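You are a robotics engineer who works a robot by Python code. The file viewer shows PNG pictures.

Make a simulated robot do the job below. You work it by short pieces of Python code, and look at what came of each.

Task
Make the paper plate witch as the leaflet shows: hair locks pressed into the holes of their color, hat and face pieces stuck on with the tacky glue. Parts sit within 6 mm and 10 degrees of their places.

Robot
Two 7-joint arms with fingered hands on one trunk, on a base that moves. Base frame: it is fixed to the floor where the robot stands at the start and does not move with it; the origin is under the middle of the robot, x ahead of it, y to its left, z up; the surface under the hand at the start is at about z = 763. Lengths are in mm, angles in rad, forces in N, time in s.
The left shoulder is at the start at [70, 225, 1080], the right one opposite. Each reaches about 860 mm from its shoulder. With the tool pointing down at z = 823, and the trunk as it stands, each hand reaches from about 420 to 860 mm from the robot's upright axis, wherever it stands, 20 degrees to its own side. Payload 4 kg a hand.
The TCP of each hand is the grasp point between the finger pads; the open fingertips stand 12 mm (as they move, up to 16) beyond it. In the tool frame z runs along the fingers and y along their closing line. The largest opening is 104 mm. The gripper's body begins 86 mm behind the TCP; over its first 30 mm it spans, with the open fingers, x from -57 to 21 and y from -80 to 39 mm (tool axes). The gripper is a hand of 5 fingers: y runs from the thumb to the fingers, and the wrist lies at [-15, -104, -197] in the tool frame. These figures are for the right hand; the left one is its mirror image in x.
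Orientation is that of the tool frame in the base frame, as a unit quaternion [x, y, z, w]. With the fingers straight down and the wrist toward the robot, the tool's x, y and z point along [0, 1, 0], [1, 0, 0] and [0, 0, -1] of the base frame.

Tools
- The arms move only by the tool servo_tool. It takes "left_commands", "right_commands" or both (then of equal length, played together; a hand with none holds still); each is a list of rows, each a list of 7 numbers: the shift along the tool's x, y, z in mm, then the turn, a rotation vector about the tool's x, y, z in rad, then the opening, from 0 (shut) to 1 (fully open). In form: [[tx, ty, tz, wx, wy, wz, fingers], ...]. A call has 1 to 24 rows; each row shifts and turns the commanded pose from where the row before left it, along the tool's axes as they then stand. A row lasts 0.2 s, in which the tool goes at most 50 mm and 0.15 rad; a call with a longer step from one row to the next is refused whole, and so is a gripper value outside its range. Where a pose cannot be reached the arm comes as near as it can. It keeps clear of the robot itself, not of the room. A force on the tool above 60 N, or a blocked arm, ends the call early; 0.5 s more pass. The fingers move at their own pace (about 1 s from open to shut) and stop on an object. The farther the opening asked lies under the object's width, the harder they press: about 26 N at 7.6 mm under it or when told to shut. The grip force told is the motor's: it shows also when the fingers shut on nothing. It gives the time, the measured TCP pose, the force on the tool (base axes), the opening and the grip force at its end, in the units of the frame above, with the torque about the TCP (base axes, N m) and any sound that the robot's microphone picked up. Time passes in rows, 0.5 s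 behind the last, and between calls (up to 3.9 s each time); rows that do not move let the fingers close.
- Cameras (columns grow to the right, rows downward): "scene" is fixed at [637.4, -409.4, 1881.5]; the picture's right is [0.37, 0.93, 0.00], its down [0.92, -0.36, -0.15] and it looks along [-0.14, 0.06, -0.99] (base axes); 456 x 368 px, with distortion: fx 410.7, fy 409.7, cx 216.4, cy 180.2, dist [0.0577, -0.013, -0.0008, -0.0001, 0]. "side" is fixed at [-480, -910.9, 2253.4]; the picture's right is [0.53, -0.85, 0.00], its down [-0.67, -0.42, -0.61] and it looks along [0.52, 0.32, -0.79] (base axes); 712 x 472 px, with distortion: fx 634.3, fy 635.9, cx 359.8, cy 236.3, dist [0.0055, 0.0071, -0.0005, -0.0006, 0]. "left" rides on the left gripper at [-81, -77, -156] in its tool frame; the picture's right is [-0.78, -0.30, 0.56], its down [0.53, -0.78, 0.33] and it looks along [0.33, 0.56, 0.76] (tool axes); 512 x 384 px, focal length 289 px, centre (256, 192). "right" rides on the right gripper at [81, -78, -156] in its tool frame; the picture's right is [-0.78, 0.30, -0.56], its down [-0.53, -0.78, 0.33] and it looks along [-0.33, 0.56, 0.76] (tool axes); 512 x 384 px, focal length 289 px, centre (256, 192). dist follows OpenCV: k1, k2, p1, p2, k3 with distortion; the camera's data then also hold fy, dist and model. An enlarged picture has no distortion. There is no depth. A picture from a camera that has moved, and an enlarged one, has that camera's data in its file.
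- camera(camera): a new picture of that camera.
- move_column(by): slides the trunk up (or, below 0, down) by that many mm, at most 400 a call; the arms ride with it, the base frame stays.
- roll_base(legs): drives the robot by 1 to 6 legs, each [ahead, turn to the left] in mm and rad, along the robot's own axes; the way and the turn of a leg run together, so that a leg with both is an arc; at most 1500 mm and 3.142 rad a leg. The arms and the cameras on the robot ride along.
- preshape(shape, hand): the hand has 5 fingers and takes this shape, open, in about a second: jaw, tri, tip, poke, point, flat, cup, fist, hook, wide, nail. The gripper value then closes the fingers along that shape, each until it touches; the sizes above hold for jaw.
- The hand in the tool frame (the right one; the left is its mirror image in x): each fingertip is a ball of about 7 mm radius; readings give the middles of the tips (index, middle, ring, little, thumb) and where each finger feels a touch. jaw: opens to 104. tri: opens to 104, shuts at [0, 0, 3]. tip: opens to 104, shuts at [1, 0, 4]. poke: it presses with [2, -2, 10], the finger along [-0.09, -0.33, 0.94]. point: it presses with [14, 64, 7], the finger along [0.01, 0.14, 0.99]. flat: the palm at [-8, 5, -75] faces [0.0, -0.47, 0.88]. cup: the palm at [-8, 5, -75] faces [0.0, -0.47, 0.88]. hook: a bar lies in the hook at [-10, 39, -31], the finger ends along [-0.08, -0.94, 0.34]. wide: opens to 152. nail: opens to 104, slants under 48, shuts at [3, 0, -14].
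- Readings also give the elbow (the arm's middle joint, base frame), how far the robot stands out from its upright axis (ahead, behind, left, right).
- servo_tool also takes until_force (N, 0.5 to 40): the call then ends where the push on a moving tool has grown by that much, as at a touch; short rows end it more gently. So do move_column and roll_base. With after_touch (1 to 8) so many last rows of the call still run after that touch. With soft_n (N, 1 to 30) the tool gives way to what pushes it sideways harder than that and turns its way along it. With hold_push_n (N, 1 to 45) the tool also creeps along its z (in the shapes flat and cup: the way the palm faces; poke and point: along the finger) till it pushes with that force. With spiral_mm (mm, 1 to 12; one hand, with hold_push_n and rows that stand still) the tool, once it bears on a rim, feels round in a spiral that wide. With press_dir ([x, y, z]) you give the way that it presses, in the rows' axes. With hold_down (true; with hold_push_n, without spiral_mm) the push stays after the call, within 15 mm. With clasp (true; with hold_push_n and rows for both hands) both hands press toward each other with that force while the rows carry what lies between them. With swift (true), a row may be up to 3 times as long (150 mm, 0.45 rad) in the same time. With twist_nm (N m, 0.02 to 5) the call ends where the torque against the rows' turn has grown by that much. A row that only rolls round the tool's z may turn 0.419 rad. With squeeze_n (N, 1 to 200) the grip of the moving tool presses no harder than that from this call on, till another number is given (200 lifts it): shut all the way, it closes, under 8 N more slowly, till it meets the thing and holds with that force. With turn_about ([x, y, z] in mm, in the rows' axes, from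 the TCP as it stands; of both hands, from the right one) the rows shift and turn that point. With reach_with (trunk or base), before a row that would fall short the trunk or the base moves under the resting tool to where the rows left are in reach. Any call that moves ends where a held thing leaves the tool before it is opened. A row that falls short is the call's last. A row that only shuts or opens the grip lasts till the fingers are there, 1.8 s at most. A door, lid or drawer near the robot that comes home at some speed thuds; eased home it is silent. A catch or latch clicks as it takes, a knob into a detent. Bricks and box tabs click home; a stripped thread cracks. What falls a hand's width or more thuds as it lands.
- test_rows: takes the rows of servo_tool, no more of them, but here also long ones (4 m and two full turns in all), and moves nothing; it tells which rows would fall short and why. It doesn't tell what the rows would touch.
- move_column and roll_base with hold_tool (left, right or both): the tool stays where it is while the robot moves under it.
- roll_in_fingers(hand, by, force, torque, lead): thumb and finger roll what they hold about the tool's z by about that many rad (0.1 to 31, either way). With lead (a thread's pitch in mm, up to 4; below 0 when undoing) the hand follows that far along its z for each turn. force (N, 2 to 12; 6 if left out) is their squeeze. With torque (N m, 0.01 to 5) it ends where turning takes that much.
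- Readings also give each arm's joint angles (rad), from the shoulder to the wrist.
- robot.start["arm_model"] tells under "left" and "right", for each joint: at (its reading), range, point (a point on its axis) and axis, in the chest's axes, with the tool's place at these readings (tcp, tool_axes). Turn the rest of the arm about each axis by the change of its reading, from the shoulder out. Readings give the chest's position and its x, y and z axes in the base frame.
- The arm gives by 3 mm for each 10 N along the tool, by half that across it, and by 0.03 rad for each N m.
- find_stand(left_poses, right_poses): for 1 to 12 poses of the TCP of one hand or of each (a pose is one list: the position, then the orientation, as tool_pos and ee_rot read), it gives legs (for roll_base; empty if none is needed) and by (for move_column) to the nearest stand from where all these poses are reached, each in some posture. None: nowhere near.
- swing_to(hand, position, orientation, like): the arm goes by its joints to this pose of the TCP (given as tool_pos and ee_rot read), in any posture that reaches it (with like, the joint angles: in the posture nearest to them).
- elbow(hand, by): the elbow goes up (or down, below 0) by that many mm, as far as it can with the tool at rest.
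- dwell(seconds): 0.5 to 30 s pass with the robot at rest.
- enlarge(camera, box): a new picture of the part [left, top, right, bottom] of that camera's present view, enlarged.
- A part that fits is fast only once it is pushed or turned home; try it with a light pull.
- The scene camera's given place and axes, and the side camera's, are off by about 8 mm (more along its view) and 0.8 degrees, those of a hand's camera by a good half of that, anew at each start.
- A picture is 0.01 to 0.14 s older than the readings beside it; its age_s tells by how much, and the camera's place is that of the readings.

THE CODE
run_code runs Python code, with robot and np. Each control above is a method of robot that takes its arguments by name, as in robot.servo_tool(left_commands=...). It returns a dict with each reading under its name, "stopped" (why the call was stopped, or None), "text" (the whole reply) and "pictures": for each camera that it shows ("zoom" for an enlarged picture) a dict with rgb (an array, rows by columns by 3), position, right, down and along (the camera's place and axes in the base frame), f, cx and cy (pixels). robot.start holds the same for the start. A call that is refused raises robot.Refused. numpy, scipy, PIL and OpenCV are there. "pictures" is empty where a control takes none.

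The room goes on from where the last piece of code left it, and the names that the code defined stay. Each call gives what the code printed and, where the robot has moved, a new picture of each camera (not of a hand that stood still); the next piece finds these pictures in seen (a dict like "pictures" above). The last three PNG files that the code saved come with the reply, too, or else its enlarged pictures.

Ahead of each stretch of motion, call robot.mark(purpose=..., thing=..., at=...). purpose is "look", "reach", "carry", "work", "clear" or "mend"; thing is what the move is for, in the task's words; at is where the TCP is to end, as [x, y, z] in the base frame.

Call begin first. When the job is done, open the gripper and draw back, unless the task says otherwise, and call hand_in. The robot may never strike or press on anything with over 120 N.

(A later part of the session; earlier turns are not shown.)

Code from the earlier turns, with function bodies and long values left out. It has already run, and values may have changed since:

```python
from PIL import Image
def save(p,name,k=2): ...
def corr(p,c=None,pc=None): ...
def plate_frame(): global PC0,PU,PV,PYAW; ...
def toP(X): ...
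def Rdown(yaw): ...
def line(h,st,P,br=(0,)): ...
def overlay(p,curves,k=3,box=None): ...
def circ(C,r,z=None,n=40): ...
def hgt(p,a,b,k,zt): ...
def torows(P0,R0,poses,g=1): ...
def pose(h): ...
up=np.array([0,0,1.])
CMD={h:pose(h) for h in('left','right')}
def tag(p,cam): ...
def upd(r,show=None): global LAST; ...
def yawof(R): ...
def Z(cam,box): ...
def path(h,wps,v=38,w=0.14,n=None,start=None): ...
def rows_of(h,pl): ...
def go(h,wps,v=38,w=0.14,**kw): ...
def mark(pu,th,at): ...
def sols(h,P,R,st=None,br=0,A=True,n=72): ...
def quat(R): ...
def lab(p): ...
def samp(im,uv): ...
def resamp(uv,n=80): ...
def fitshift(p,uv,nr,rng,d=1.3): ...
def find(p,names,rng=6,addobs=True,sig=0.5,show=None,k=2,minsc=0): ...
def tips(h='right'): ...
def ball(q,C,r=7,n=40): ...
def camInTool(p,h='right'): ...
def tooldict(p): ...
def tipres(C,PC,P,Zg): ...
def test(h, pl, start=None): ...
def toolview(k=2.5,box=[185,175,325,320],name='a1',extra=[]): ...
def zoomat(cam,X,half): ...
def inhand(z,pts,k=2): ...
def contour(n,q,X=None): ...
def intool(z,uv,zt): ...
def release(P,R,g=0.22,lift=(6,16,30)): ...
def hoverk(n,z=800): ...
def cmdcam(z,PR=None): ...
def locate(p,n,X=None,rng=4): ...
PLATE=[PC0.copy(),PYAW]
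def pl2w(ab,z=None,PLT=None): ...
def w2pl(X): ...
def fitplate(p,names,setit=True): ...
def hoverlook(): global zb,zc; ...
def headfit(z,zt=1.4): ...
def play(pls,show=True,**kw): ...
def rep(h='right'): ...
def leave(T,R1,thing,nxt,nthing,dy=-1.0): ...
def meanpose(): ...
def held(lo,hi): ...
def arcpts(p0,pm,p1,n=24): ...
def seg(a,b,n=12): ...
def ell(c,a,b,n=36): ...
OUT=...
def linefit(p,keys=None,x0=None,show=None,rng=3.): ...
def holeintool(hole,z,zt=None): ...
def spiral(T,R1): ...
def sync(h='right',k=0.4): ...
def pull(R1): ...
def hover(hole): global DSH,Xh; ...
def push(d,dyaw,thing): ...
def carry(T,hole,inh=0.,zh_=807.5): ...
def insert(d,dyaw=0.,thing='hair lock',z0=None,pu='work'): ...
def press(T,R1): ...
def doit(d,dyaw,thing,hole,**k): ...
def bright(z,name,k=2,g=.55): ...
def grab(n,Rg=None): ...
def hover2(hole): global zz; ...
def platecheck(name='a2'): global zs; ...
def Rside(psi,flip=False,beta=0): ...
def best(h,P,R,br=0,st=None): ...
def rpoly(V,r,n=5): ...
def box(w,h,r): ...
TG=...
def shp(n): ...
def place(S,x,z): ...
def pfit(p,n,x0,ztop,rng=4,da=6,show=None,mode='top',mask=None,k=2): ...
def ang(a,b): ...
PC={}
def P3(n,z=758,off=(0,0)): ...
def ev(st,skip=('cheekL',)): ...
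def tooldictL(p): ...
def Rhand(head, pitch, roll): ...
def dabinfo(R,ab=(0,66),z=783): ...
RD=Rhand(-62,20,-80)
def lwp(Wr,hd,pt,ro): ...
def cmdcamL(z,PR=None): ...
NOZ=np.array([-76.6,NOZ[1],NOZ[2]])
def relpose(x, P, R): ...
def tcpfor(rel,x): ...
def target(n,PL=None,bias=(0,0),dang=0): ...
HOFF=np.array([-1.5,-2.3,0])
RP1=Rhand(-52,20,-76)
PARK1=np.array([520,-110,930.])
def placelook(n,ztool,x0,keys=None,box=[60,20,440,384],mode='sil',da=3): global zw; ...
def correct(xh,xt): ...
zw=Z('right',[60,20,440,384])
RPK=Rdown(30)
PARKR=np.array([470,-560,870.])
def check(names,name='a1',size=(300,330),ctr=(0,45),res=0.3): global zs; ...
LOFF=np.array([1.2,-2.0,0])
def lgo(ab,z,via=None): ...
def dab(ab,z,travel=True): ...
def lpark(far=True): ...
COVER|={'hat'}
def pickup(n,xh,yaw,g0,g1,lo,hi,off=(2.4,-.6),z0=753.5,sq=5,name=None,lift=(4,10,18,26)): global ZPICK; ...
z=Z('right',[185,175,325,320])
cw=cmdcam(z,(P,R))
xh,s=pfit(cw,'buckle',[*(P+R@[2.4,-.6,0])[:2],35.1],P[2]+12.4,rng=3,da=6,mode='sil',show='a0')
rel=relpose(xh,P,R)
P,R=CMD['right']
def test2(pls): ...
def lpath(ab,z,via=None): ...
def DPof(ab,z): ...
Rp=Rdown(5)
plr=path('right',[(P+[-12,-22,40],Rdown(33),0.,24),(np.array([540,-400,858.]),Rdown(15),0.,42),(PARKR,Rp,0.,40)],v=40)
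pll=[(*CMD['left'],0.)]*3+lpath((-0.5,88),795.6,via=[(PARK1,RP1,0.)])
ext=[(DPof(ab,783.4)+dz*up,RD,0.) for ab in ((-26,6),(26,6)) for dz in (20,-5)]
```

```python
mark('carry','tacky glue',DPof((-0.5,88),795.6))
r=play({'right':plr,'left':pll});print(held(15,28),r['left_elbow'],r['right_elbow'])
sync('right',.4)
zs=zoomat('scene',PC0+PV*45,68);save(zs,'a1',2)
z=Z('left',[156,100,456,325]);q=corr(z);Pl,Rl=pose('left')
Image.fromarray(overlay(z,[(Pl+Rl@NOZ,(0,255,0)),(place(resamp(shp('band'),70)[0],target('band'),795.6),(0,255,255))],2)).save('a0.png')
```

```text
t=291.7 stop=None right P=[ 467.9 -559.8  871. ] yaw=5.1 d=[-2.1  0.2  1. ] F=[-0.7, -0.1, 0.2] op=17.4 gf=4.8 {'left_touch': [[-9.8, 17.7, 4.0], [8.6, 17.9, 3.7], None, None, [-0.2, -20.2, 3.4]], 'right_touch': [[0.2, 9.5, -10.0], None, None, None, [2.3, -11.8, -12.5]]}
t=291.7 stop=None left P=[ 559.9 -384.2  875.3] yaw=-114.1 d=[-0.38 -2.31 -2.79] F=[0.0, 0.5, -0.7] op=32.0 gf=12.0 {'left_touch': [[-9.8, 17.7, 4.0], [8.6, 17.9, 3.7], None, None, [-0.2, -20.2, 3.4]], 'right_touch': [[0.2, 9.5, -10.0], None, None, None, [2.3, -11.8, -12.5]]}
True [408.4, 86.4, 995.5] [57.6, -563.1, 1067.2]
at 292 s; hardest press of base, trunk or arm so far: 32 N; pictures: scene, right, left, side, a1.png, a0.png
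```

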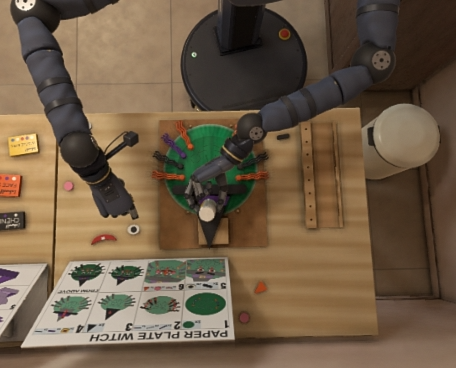

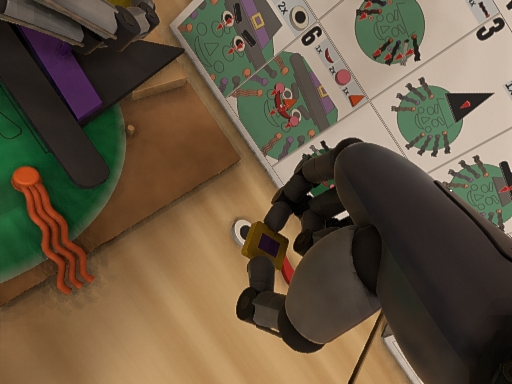

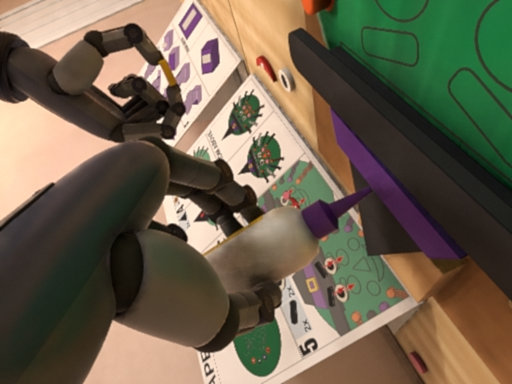

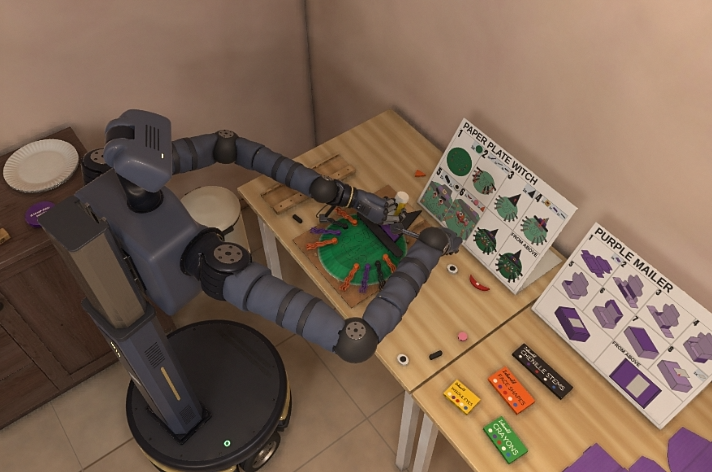

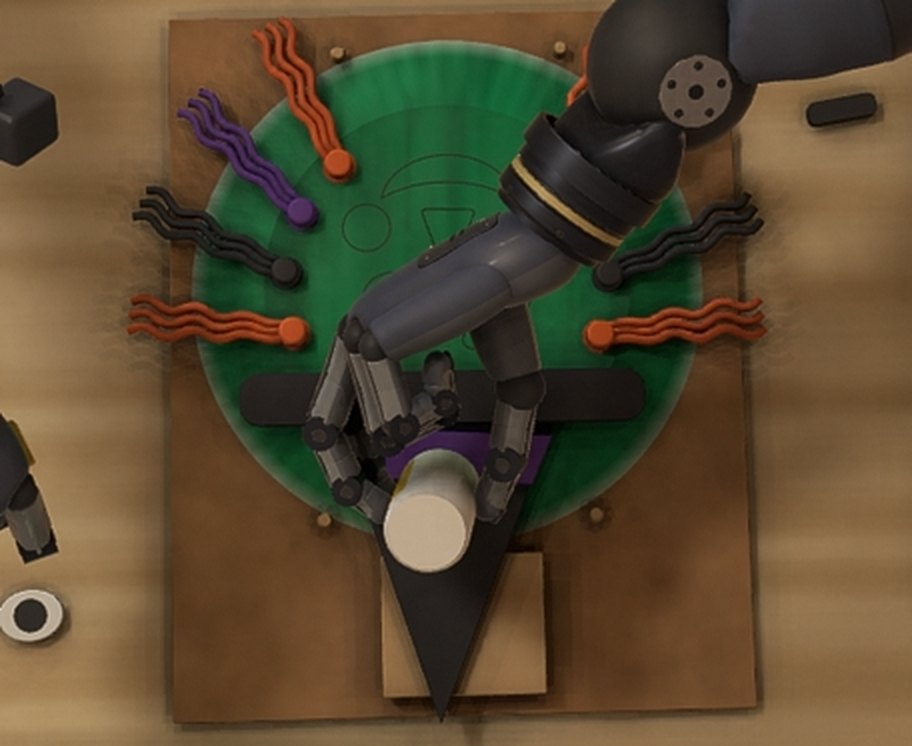

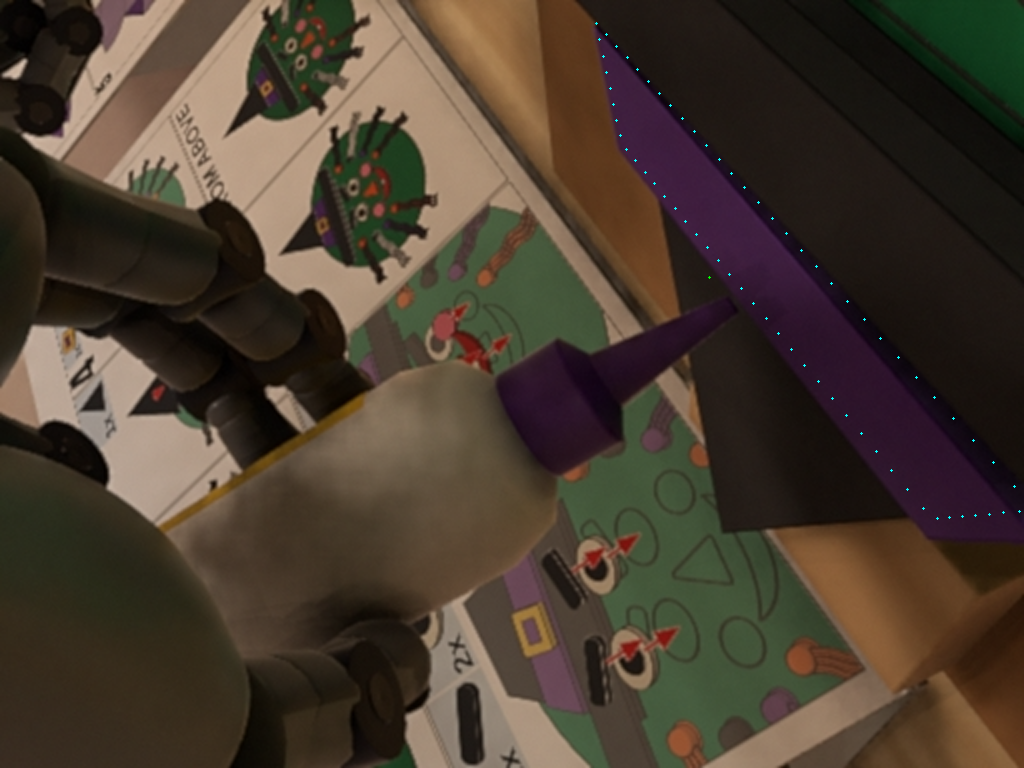

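```python
sync('left',.4)
mark('work','tacky glue',DPof((-0.5,88),795.6))
dab((-0.5,88),795.6,travel=False)
ZD=783.6
def hop(ab,z,over=None):
    DP=DPof(ab,z);w=([(DPof(over,796)+12*up,RD,0.,26)] if over is not None else [])+[(DP+9*up,RD,0.,22)]
    play({'left':path('left',w,v=24)},show=False)
mark('work','tacky glue',DPof((26,6),ZD))
hop((26,6),ZD,over=(16,36));dab((26,6),ZD,travel=False)
mark('work','tacky glue',DPof((-26,6),ZD))
dab((-26,6),ZD)
z=Z('left',[256,0,512,192]);save(z,'a0',2)
zr=Z('right',[170,0,330,120]);save(zr,'a1',2)
```

```text
dab (-0.5, 88) tip z at touch 797.2 d [ 0.82 -2.41] None [407.8, 84.6, 995.6] 32.0
dab (26, 6) tip z at touch 783.3 d [-0.3  -0.76] None [399.2, 91.2, 958.3] 31.8
dab (-26, 6) tip z at touch 783.7 d [-1.18 -0.97] None [412.0, 143.9, 954.9] 31.7
at 300 s; hardest press of base, trunk or arm so far: 32 N; pictures: scene, left, side, a0.png, a1.png
```

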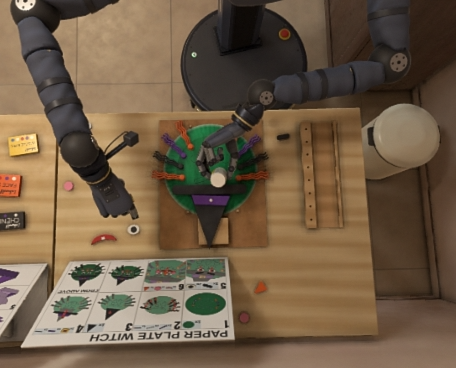

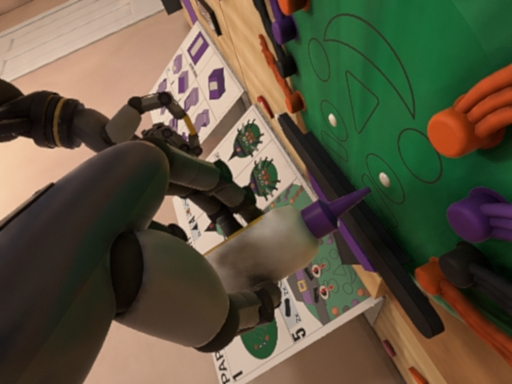

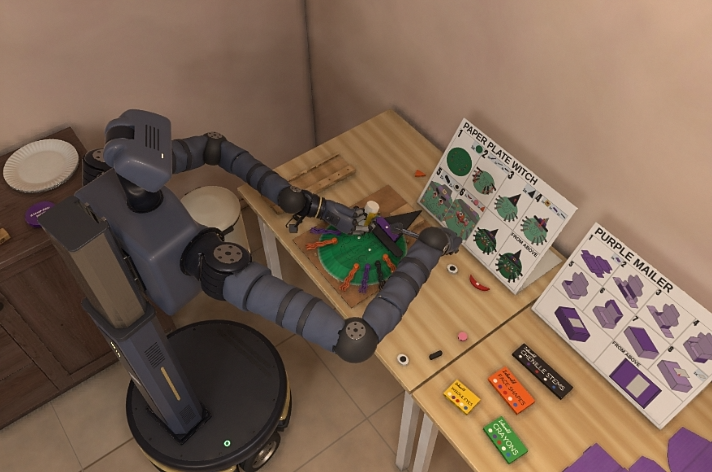

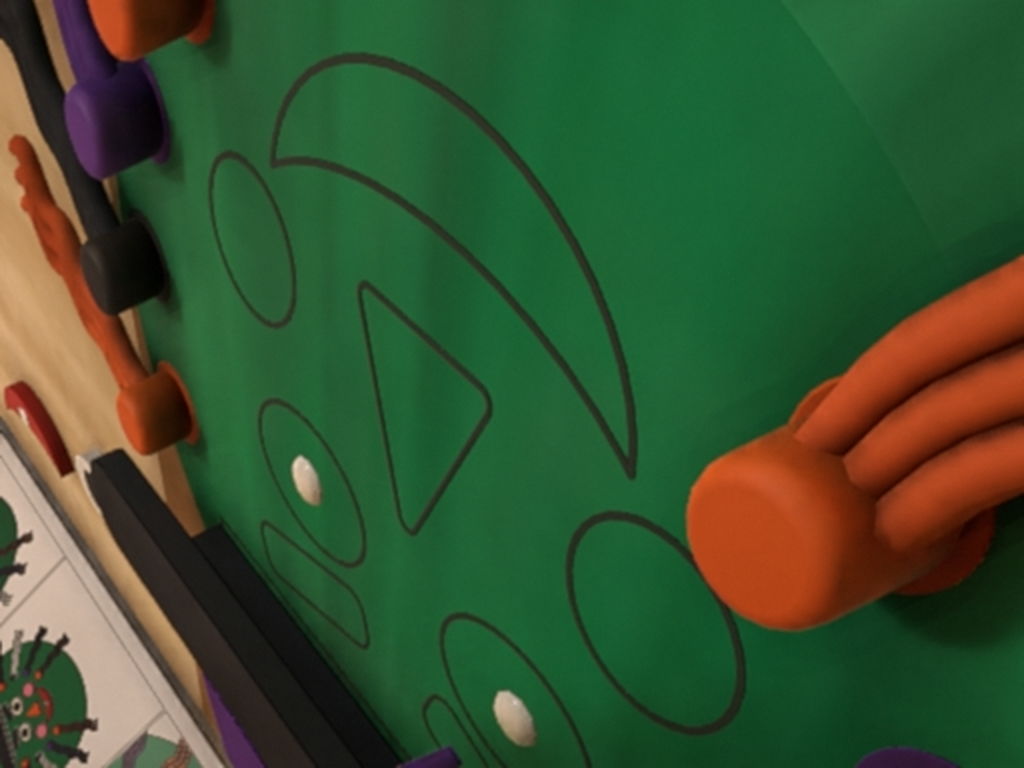

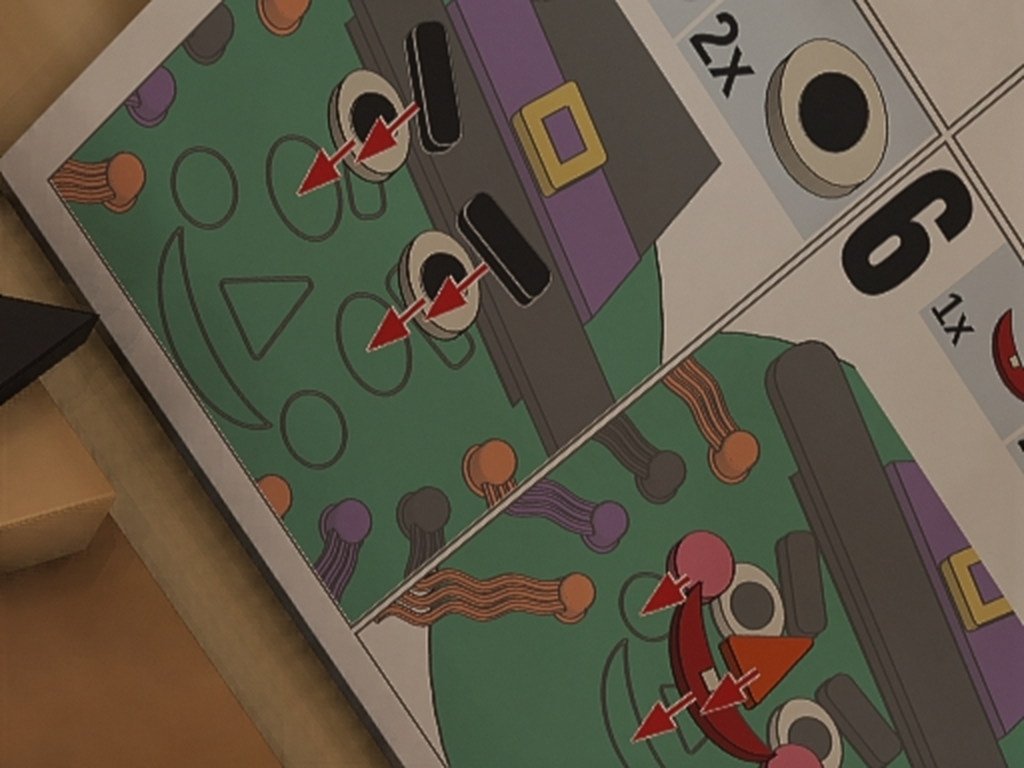

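```python
xt=target('buckle',bias=(0,0))+[*HOFF[:2],0];T,R1=tcpfor(rel,xt);print(T,yawof(R1))
pll=lpark(False)
plr=[(*CMD['right'],0.)]*2+path('right',[(T+[-12,-45,826],R1,0.,34),(T+[-1,-5,812],R1,0.,22),(T+801*up,R1,0.,12)],v=34)
t=test2({'right':plr,'left':pll});print(t[:300],len(plr),len(pll));assert t.startswith('every')
mark('carry','buckle',T+790*up)
play({'right':plr,'left':pll});print(held(15,28))
xh,PL=placelook('buckle',-12.4,xt,keys=['mouth','nose','eyeL','eyeR','chkL','chkR'],box=[40,60,440,384],da=6)
print(xh,target('buckle',PL),relpose(xh,*meanpose()))
```

```text
[ 536.92 -370.28    0.  ] -22.83006576704454
every row is in reach 10 8
t=302.5 stop=None right P=[ 537.1 -368.7  800.4] yaw=-22.8 d=[ 0.18  1.58 -0.6 ] F=[-0.1, 0.6, 0.2] op=17.4 gf=5.2 {'left_touch': [[-8.1, 17.5, 3.6], [8.9, 18.0, 3.1], None, None, [0.1, -19.4, 3.4]], 'right_touch': [[0.2, 10.2, -10.5], None, None, None, [2.2, -12.2, -11.9]]}
t=302.5 stop=None left P=[ 520.9 -108.6  930.2] yaw=-102.9 d=[0.9 1.4 0.2] F=[0.3, 0.7, -1.1] op=31.7 gf=11.8 {'left_touch': [[-8.1, 17.5, 3.6], [8.9, 18.0, 3.1], None, None, [0.1, -19.4, 3.4]], 'right_touch': [[0.2, 10.2, -10.5], None, None, None, [2.2, -12.2, -11.9]]}
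True
linefit [ 455.43 -333.19  -22.79] score 7.0
piece score 6.1 plate offset [-0.97 -0.09 -0.19]
[ 535.81 -367.16  -24.07] [ 536.56 -367.27  -22.79] (array([ 1.68, -2.01,  0.  ]), np.float64(-1.242068813339671))
at 302 s; hardest press of base, trunk or arm so far: 32 N; pictures: scene, right, left, side, a0.png
```

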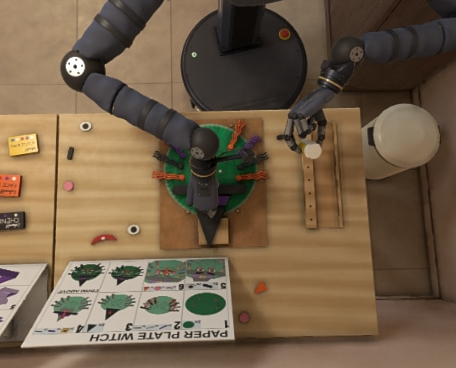

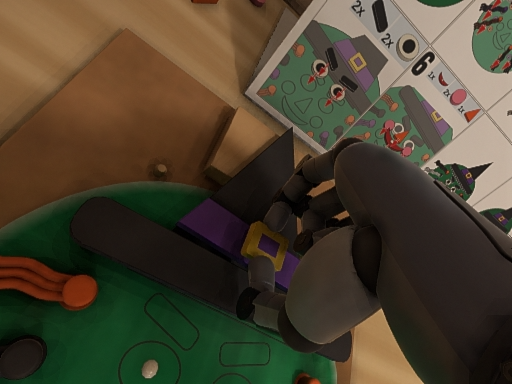

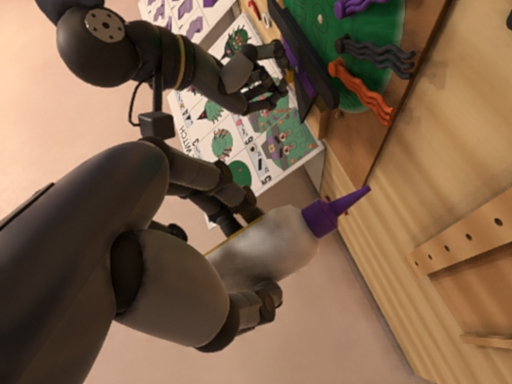

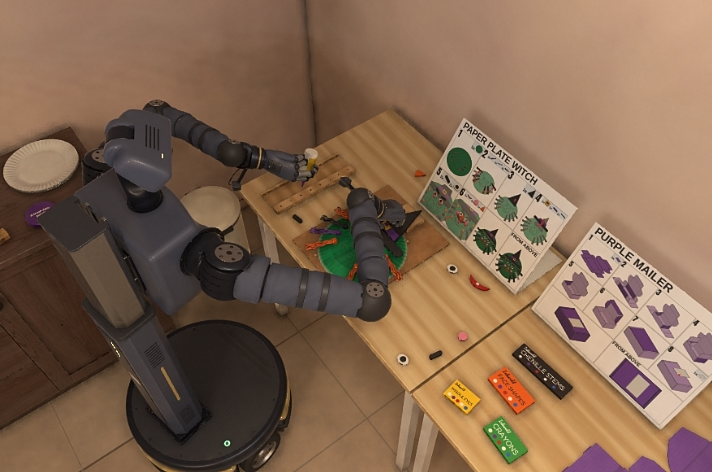

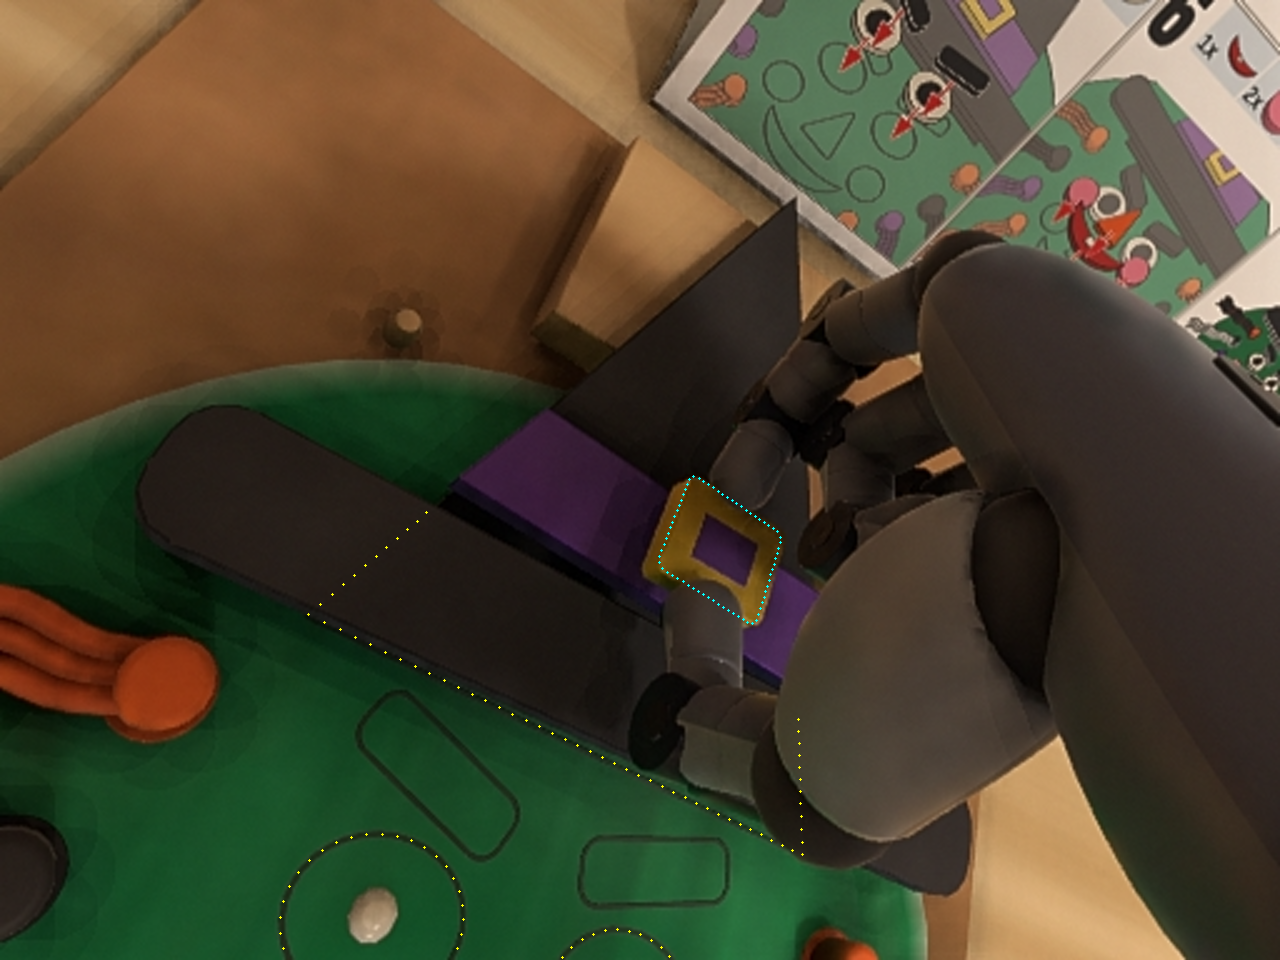

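```python
for n in('browL','browR'):
    S=resamp(shp(n),44)[0];a=np.radians(TG[n][1]);OUT[n]=S@np.array([[np.cos(a),np.sin(a)],[-np.sin(a),np.cos(a)]])+TG[n][0]
cw=cmdcam(zw,meanpose())
xp=linefit(cw,['eyeL','eyeR','browL','browR'],x0=[*PL[0][:2],PL[1]],show='a1');PL=(np.array([xp[0],xp[1],783.]),xp[2]);print(target('buckle',PL))
xb,s=pfit(cw,'band',target('band',PL),795.6,rng=3,da=3,mode='sil',show='a0');print(xb,s)
_=robot.camera(camera='right')
```

```text
linefit [ 455.58 -333.24  -22.56] score 25.3
[ 536.85 -366.99  -22.56]
[ 538.92 -367.19  -22.77] 5.090978622436523
at 302 s; hardest press of base, trunk or arm so far: 32 N; pictures: a1.png, a0.png
```

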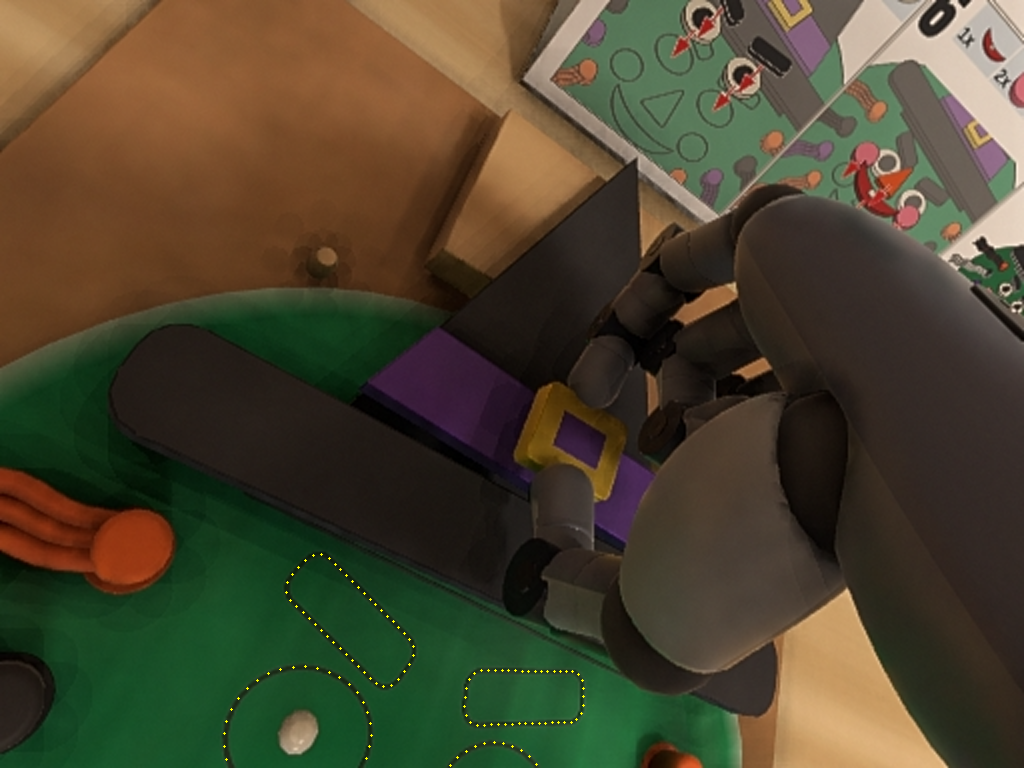

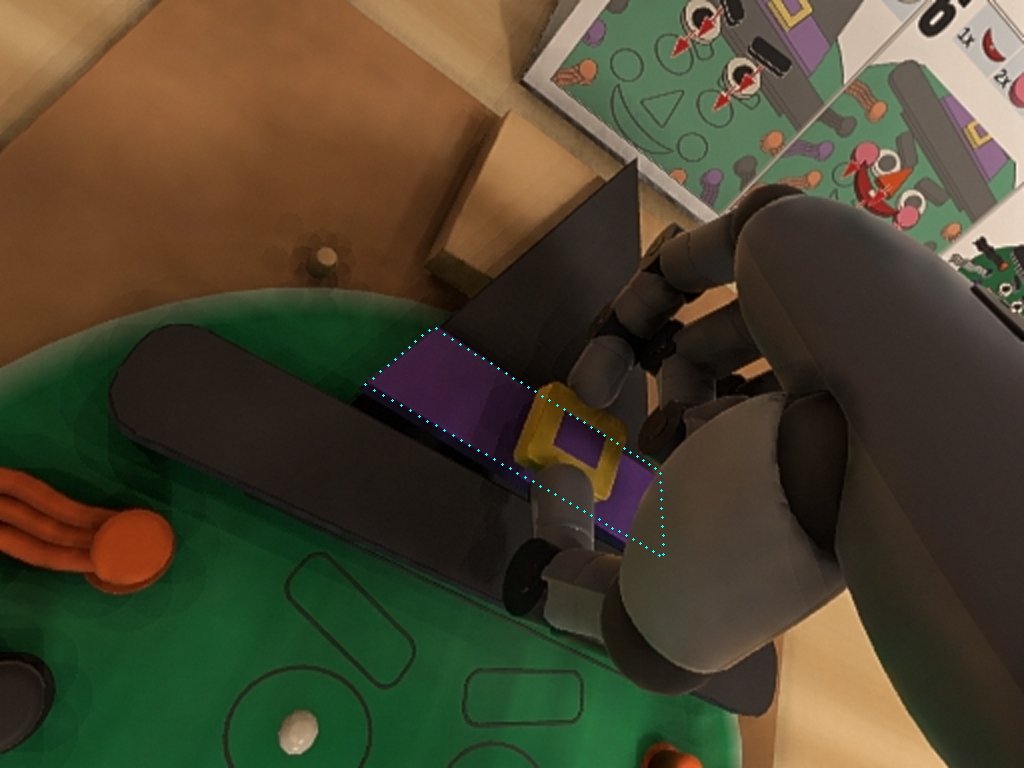

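```python
xt=np.array([537.4,-367.1,-23.0]);T,R1=correct(xh,xt);print(T,yawof(R1))
play({'right':[(T+z*up,R1,0.) for z in (797.5,794.5)]},show=False)
r=play({'right':[(T+z*up,R1,0.) for z in (792,790.5,789,787.5,786,784.5)]},until_force=2.5)
xh,PL=placelook('buckle',-12.4,xt,keys=['eyeL','eyeR','browL','browR'],box=[40,60,440,384],da=6)
print(xh,target('buckle',PL))
zz=Z('right',[185,175,325,320]);cw=cmdcam(zz,(np.zeros(3),np.eye(3)))
for nm,uv,x in(('dip',(316,51.5),11.5),('ip',(230,335),12)):
    d=cw['along']+cw['right']*(uv[0]-cw['cx'])/cw['f']+cw['down']*(uv[1]-cw['cy'])/cw['f'];print(nm,cw['position']+d*(x-cw['position'][0])/d[0])
print(r['right_fingertips']);save(zz,'a1',2)
```

```text
[ 538.56 -370.2     0.  ] -21.75793118666033
t=304.7 stop=stopped in row 5 (ri right P=[ 539.  -370.3  791. ] yaw=-21.9 d=[ 0.44 -0.1   0.  ] F=[-0.8, 0.4, 0.0] op=17.7 gf=4.9 {'left_touch': [[-9.3, 18.0, 4.3], [8.9, 18.0, 3.2], None, None, [0.0, -20.2, 3.0]], 'right_touch': [[0.0, 9.8, -11.2], None, None, None, [0.8, -12.2, -11.8]]}
linefit [ 455.37 -335.05  -22.58] score 24.4
piece score 6.0 plate offset [-1.03 -1.95  0.02]
[ 537.79 -368.76  -21.44] [ 536.63 -368.84  -22.58]
dip [ 11.5   22.76 -29.42]
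ip [ 12.   -43.38 -32.53]
[[3.1, 15.1, -13.7], [-8.8, -2.6, -57.0], [-25.6, -4.9, -63.9], [-36.4, -5.3, -70.3], [2.0, -18.2, -14.9]]
at 305 s; hardest press of base, trunk or arm so far: 32 N; pictures: scene, right, side, a0.png, a1.png
```

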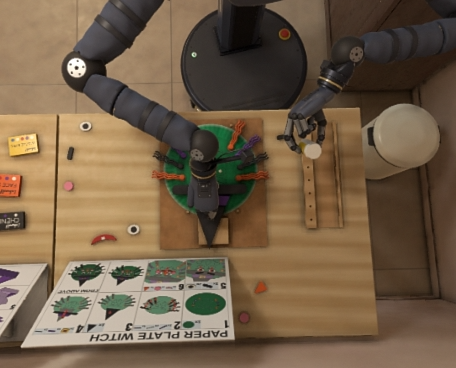

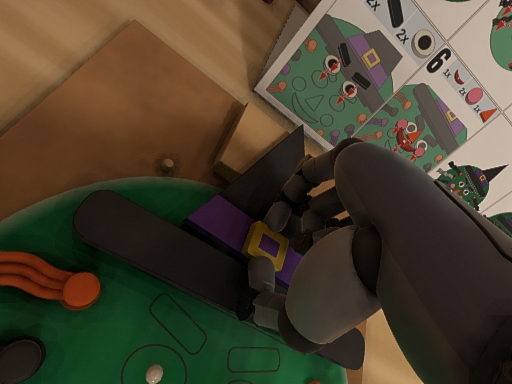

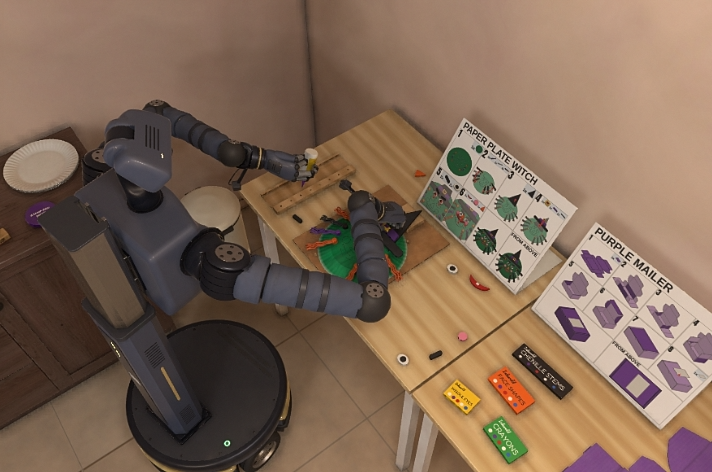

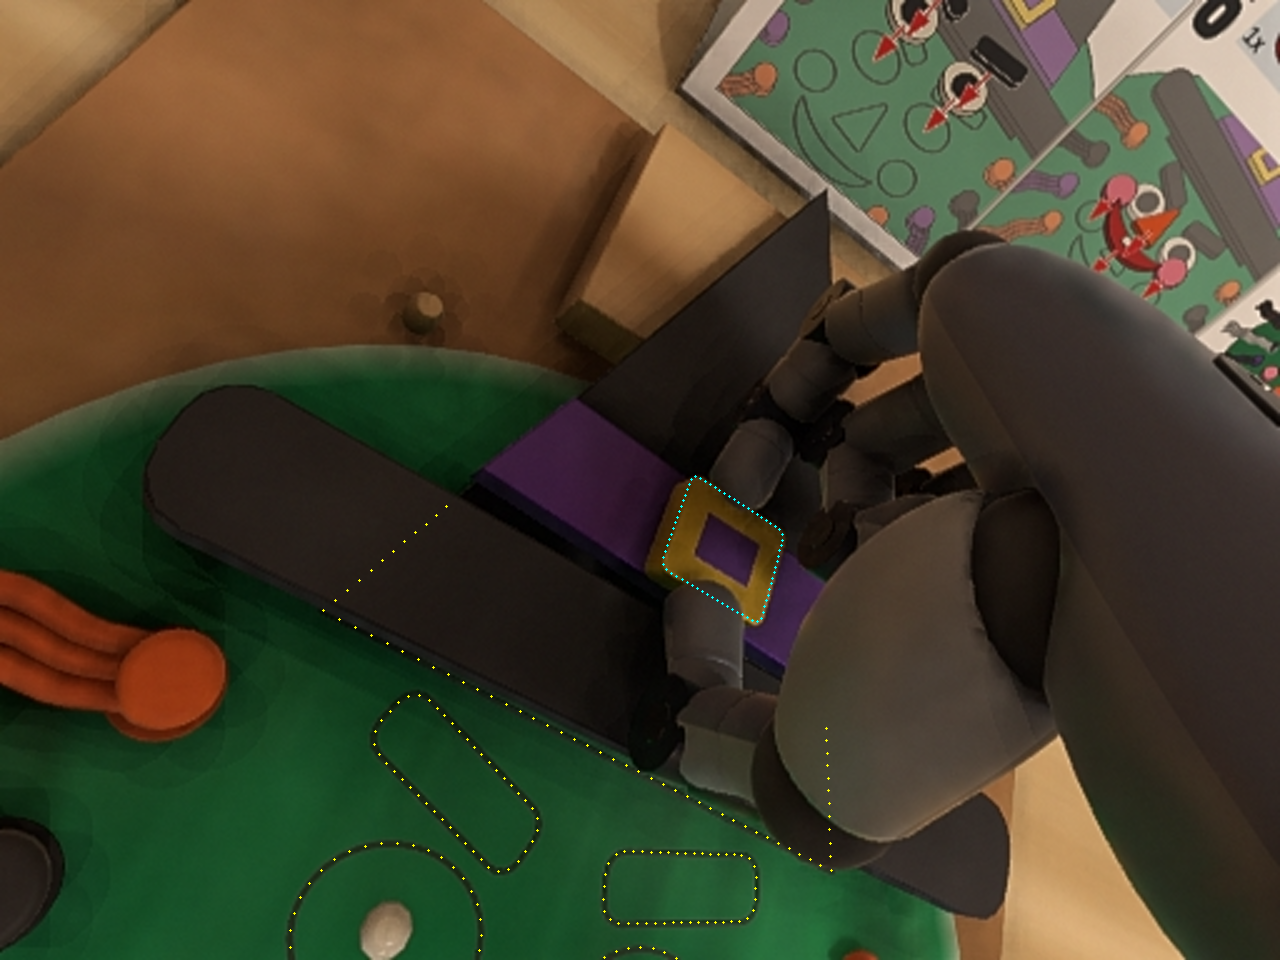

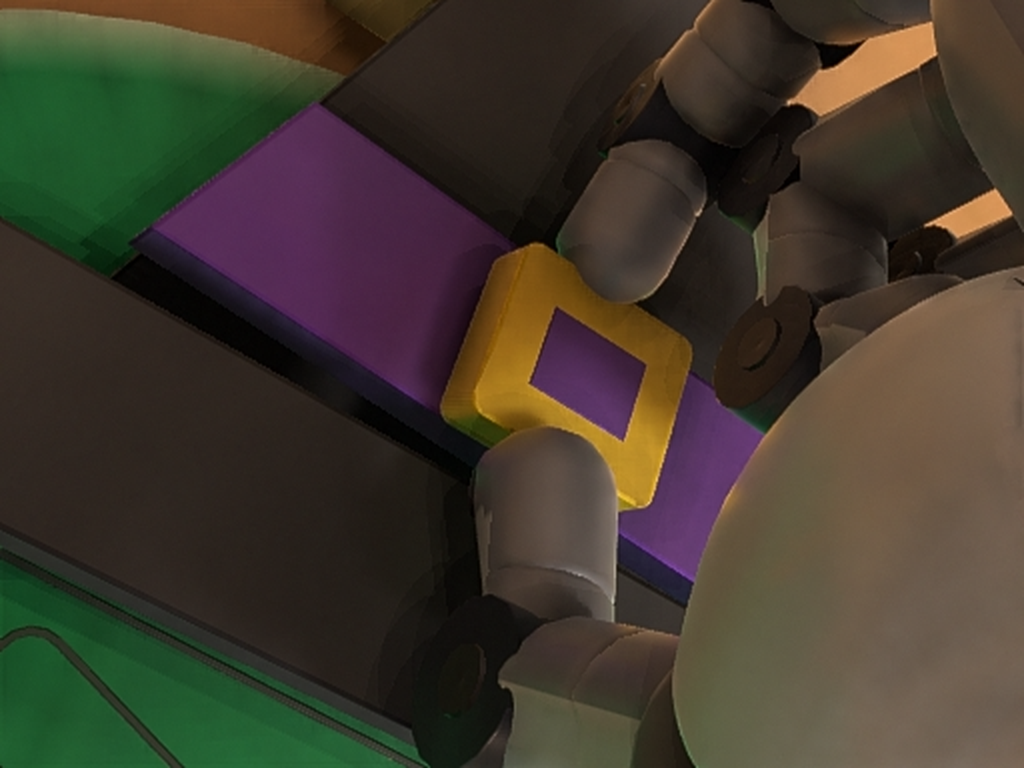

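```python
def letgo(name,g,gm=None):
    P,R=CMD['right'];mark('clear',name,P+25*up);gm=gm if gm is not None else g-.045
    play({'right':[(P,R,gm),(P,R,g),(P+2*up,R,g),(P+10*up,R,g)]},show=False);return P,R
def hover(n,yaw,g,via,z=774,off=(2.4,-.6),name=None,da=6,box=[185,175,325,300],d=(-1.2,-2.2),pll=None,mode='sil'):
    Rb=Rdown(yaw);B=P3(n,0)+[*d,0]-Rb@np.array([*off,0]);u=via[-1][0]-B;u[2]=0;u/=np.linalg.norm(u)
    mark('reach',name or n,B+754*up)
    pl=path('right',via+[(B+u*8+(z+20)*up,Rb,g,36),(B+z*up,Rb,g,14)],v=36)
    pls={'right':pl};
    if pll: pls['left']=pll
    t=test2(pls);assert t.startswith('every'),t
    r=play(pls);print(r['right_fingertips'])
    zz=Z('right',box);cw=cmdcam(zz,meanpose())
    xh,s=pfit(cw,n,PC[n]+[*d,0],767.5,rng=4,da=da,show='a0',mode=mode);print(xh,round(s,1),xh-PC[n],relpose(xh,*meanpose()));return xh
P,R=letgo('buckle',.29)
xh=hover('eyeL',-14.2,.335,[(P+[0,-14,34],R,.31,20),(np.array([531,-490,818.]),Rdown(-17),.335,40)],name='eye')
check(['brim','band','buckle'])
```

```text
t=309.1 stop=None right P=[ 530.1 -593.3  773.8] yaw=-14.4 d=[ 0.52 -0.92 -0.2 ] F=[-0.1, -0.2, 0.6] op=33.8 gf=0.2 {'left_touch': [[-7.5, 17.8, 3.6], [8.6, 17.1, 2.9], None, None, [-0.3, -20.3, 3.2]]}
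[[2.1, 24.1, -13.3], [-9.5, -4.0, -47.7], [-24.5, -6.7, -56.2], [-37.5, -8.2, -62.3], [2.4, -25.6, -14.6]]
[ 528.56 -589.51  -10.68] 5.7 [-2.23 -1.81  3.47] (array([ 2.91, -2.06,  0.  ]), np.float64(3.5202647488962295))
linefit [ 456.46 -332.97  -22.74] score 39.5
brim off [ 2.17 -1.12] angle 1.4 score 6.6
band off [-1.14 -0.3 ] angle -1.4 score 10.2
buckle off [-1.16 -0.73] angle 1.2 score 12.1
at 309 s; hardest press of base, trunk or arm so far: 32 N; pictures: scene, right, side, a0.png, a1.png
```

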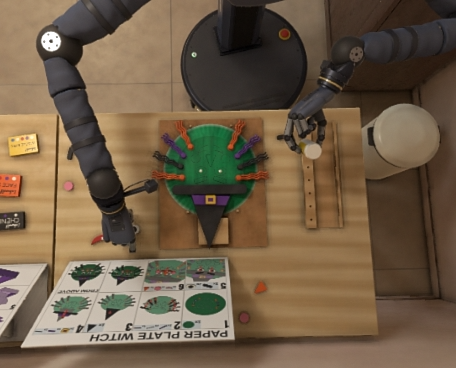

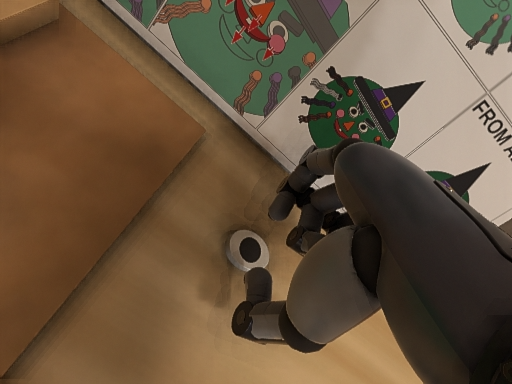

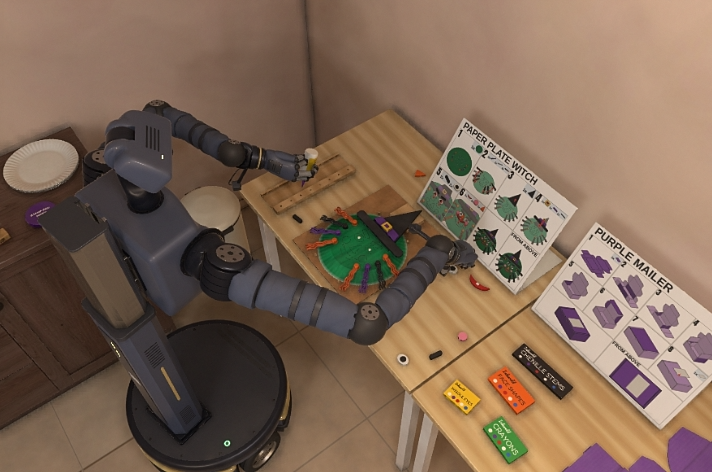

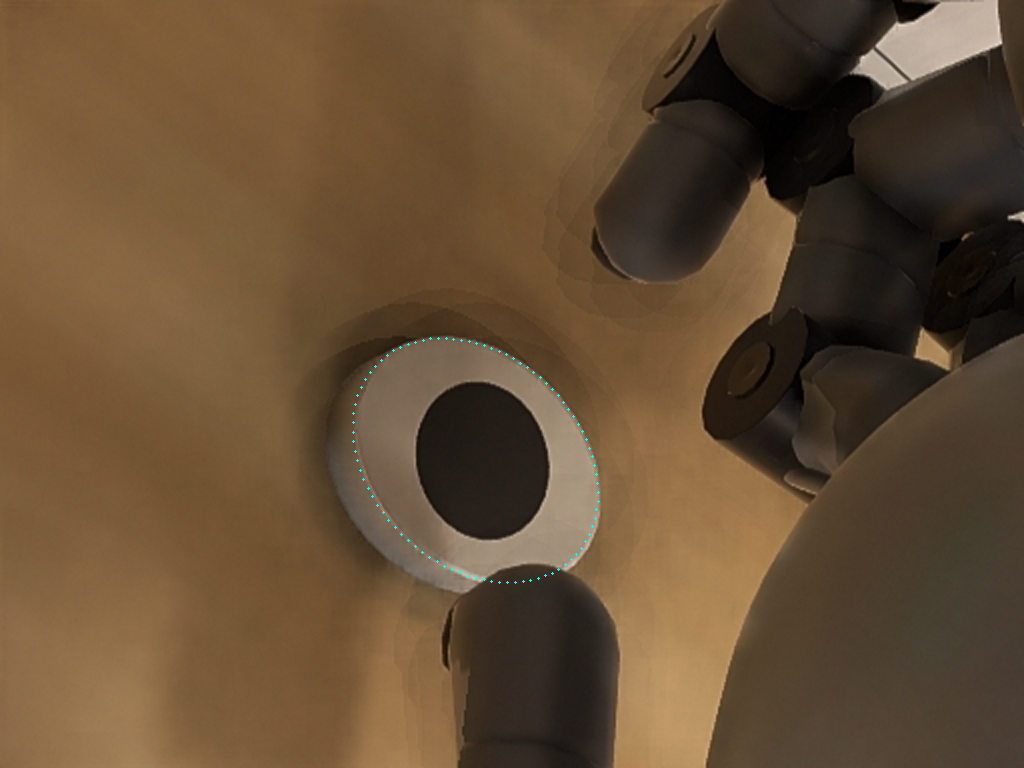

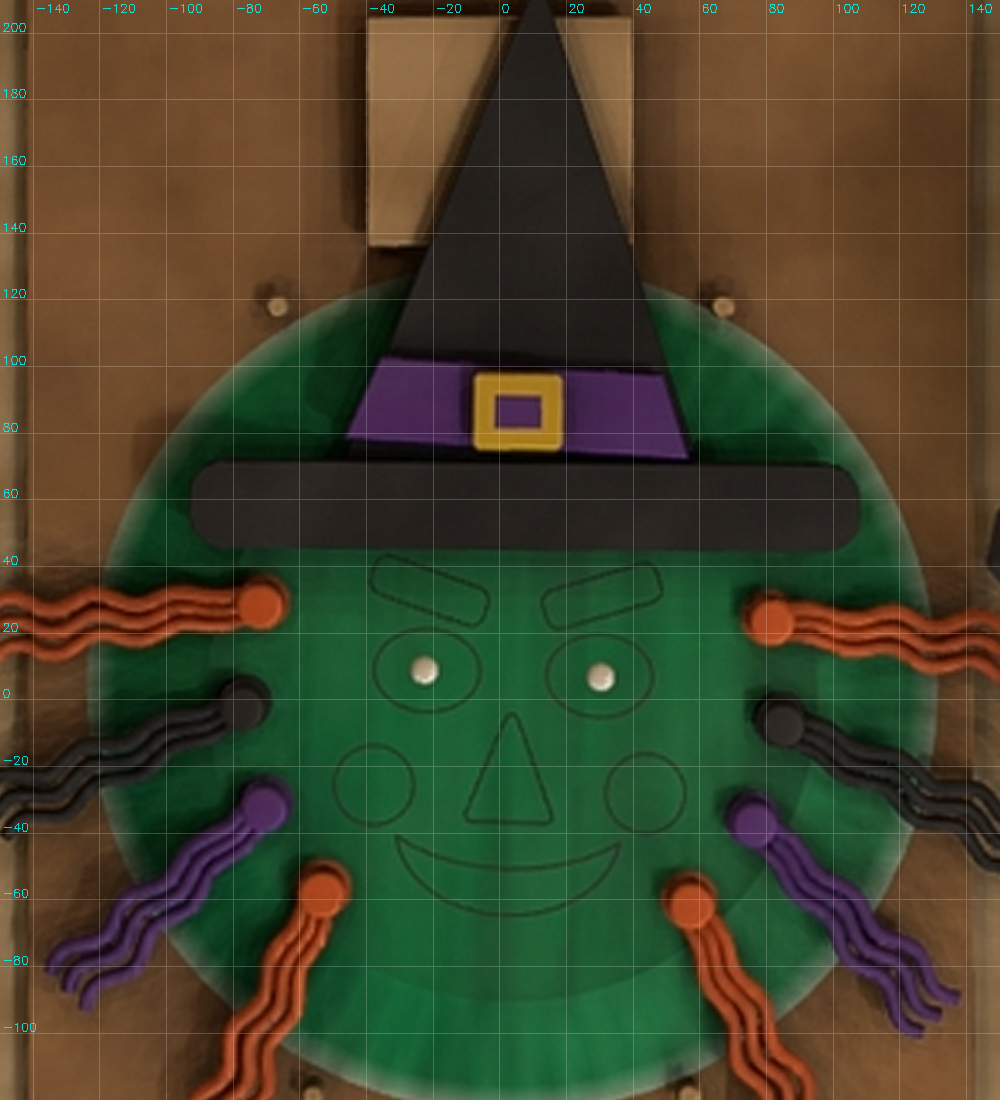

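```python
def inhand(n,phi,da=6,ztool=-12.4,off=(2.4,-.8),show='a1',mode='sil',box=[185,175,325,320]):
    z=Z('right',box);P,R=meanpose();cw=cmdcam(z,(P,R))
    xh,s=pfit(cw,n,[*(P+R@[*off,0])[:2],phi],P[2]-ztool,rng=3,da=da,mode=mode,show=show);rel=relpose(xh,P,R);print('in hand',xh,round(s,1),rel);return rel
ok=pickup('eyeL',xh,-12.,.335,0.,18,32,name='eye')
rel=inhand('eyeL',-12)
assert ok
xt=target('eyeL',bias=(0,-.6))+[*HOFF[:2],0];T,R1=tcpfor(rel,xt);print(T,yawof(R1))
mark('carry','eye',T+777*up)
P,R=CMD['right']
pl=path('right',[(P+[-4,22,28],R,0.,22),(T+[8,-50,812],R1,0.,38),(T+[1,-6,802],R1,0.,24),(T+788*up,R1,0.,13)],v=34);t=test('right',pl);assert t.startswith('every'),t
play({'right':pl});print(held(18,32))
KEYS=lambda:[k for k in OUT if k not in COVER]
xh,PL=placelook('eyeL',-12.4,xt,keys=KEYS(),box=[100,130,400,384],da=6)
print(xh,target('eyeL',PL),relpose(xh,*meanpose()))
```

```text
t=311.6 stop=stopped in row 6 (ri right P=[ 528.4 -591.6  753.5] yaw=-12.2 d=[ 0.01 -0.07  0.  ] F=[1.0, 0.5, 1.5] op=34.0 gf=0.1 {'left_touch': [[-7.4, 17.8, 4.2], [8.4, 17.4, 3.2], None, None, [-0.6, -19.9, 2.8]], 'right_touch': [[5.7, 20.2, -7.1], None, None, None, None]}
[[2.1, 24.1, -13.3], [-9.5, -4.0, -47.7], [-24.5, -6.7, -56.2], [-37.5, -8.2, -62.3], [2.4, -25.6, -14.6]]
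t=313.6 stop=None right P=[ 528.9 -592.   753.6] yaw=-12.2 d=[ 0.51 -0.47  0.  ] F=[-1.7, -0.9, 3.0] op=20.2 gf=5.4 {'left_touch': [[-8.9, 17.4, 3.7], [9.2, 17.1, 3.0], None, None, [0.1, -19.8, 3.4]], 'right_touch': [[3.3, 11.6, -11.1], None, None, None, [3.0, -12.8, -13.4]]}
[[3.5, 17.1, -13.5], [-8.4, -3.5, -57.0], [-24.8, -5.7, -62.7], [-37.4, -6.0, -69.2], [2.0, -17.6, -15.1]]
t=314.9 stop=None right P=[ 529.  -592.2  778.6] yaw=-12.2 d=[ 0.61 -0.67 -1.  ] F=[0.9, 0.7, -0.3] op=19.7 gf=5.0 {'left_touch': [[-9.8, 16.7, 4.5], [9.8, 16.9, 3.4], None, None, [-0.8, -20.6, 3.2]], 'right_touch': [[2.1, 12.1, -13.4], None, None, None, [2.2, -12.6, -13.3]]}
[[3.3, 16.9, -13.2], [-8.4, -3.5, -57.0], [-24.8, -6.1, -64.0], [-37.4, -6.0, -69.2], [2.0, -17.6, -15.1]]
held True True
in hand [ 528.75 -589.4    -5.08] 4.0 (array([ 2.5 , -0.58, -0.  ]), np.float64(6.9697949196774465))
[ 470.17 -316.23    0.  ] -29.714321753953797
t=317.5 stop=None right P=[ 470.7 -314.8  786.4] yaw=-29.6 d=[ 0.53  1.43 -1.6 ] F=[-0.8, 0.2, -0.1] op=19.9 gf=5.1 {'left_touch': [[-10.2, 16.7, 3.7], [9.0, 17.4, 3.1], None, None, [-0.7, -20.7, 3.5]], 'right_touch': [[0.4, 12.4, -9.6], None, None, None, [0.0, -13.1, -7.3]]}
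True
linefit [ 456.4  -334.29  -23.02] score 22.8
piece score 6.7 plate offset [-0.06 -1.32 -0.27]
[ 470.64 -311.49  -22.62] [ 473.01 -313.1   -23.02] (array([ 3.6 , -1.82,  0.  ]), np.float64(7.089322295705223))
at 318 s; hardest press of base, trunk or arm so far: 32 N; pictures: scene, right, side, a1.png, a0.png
```

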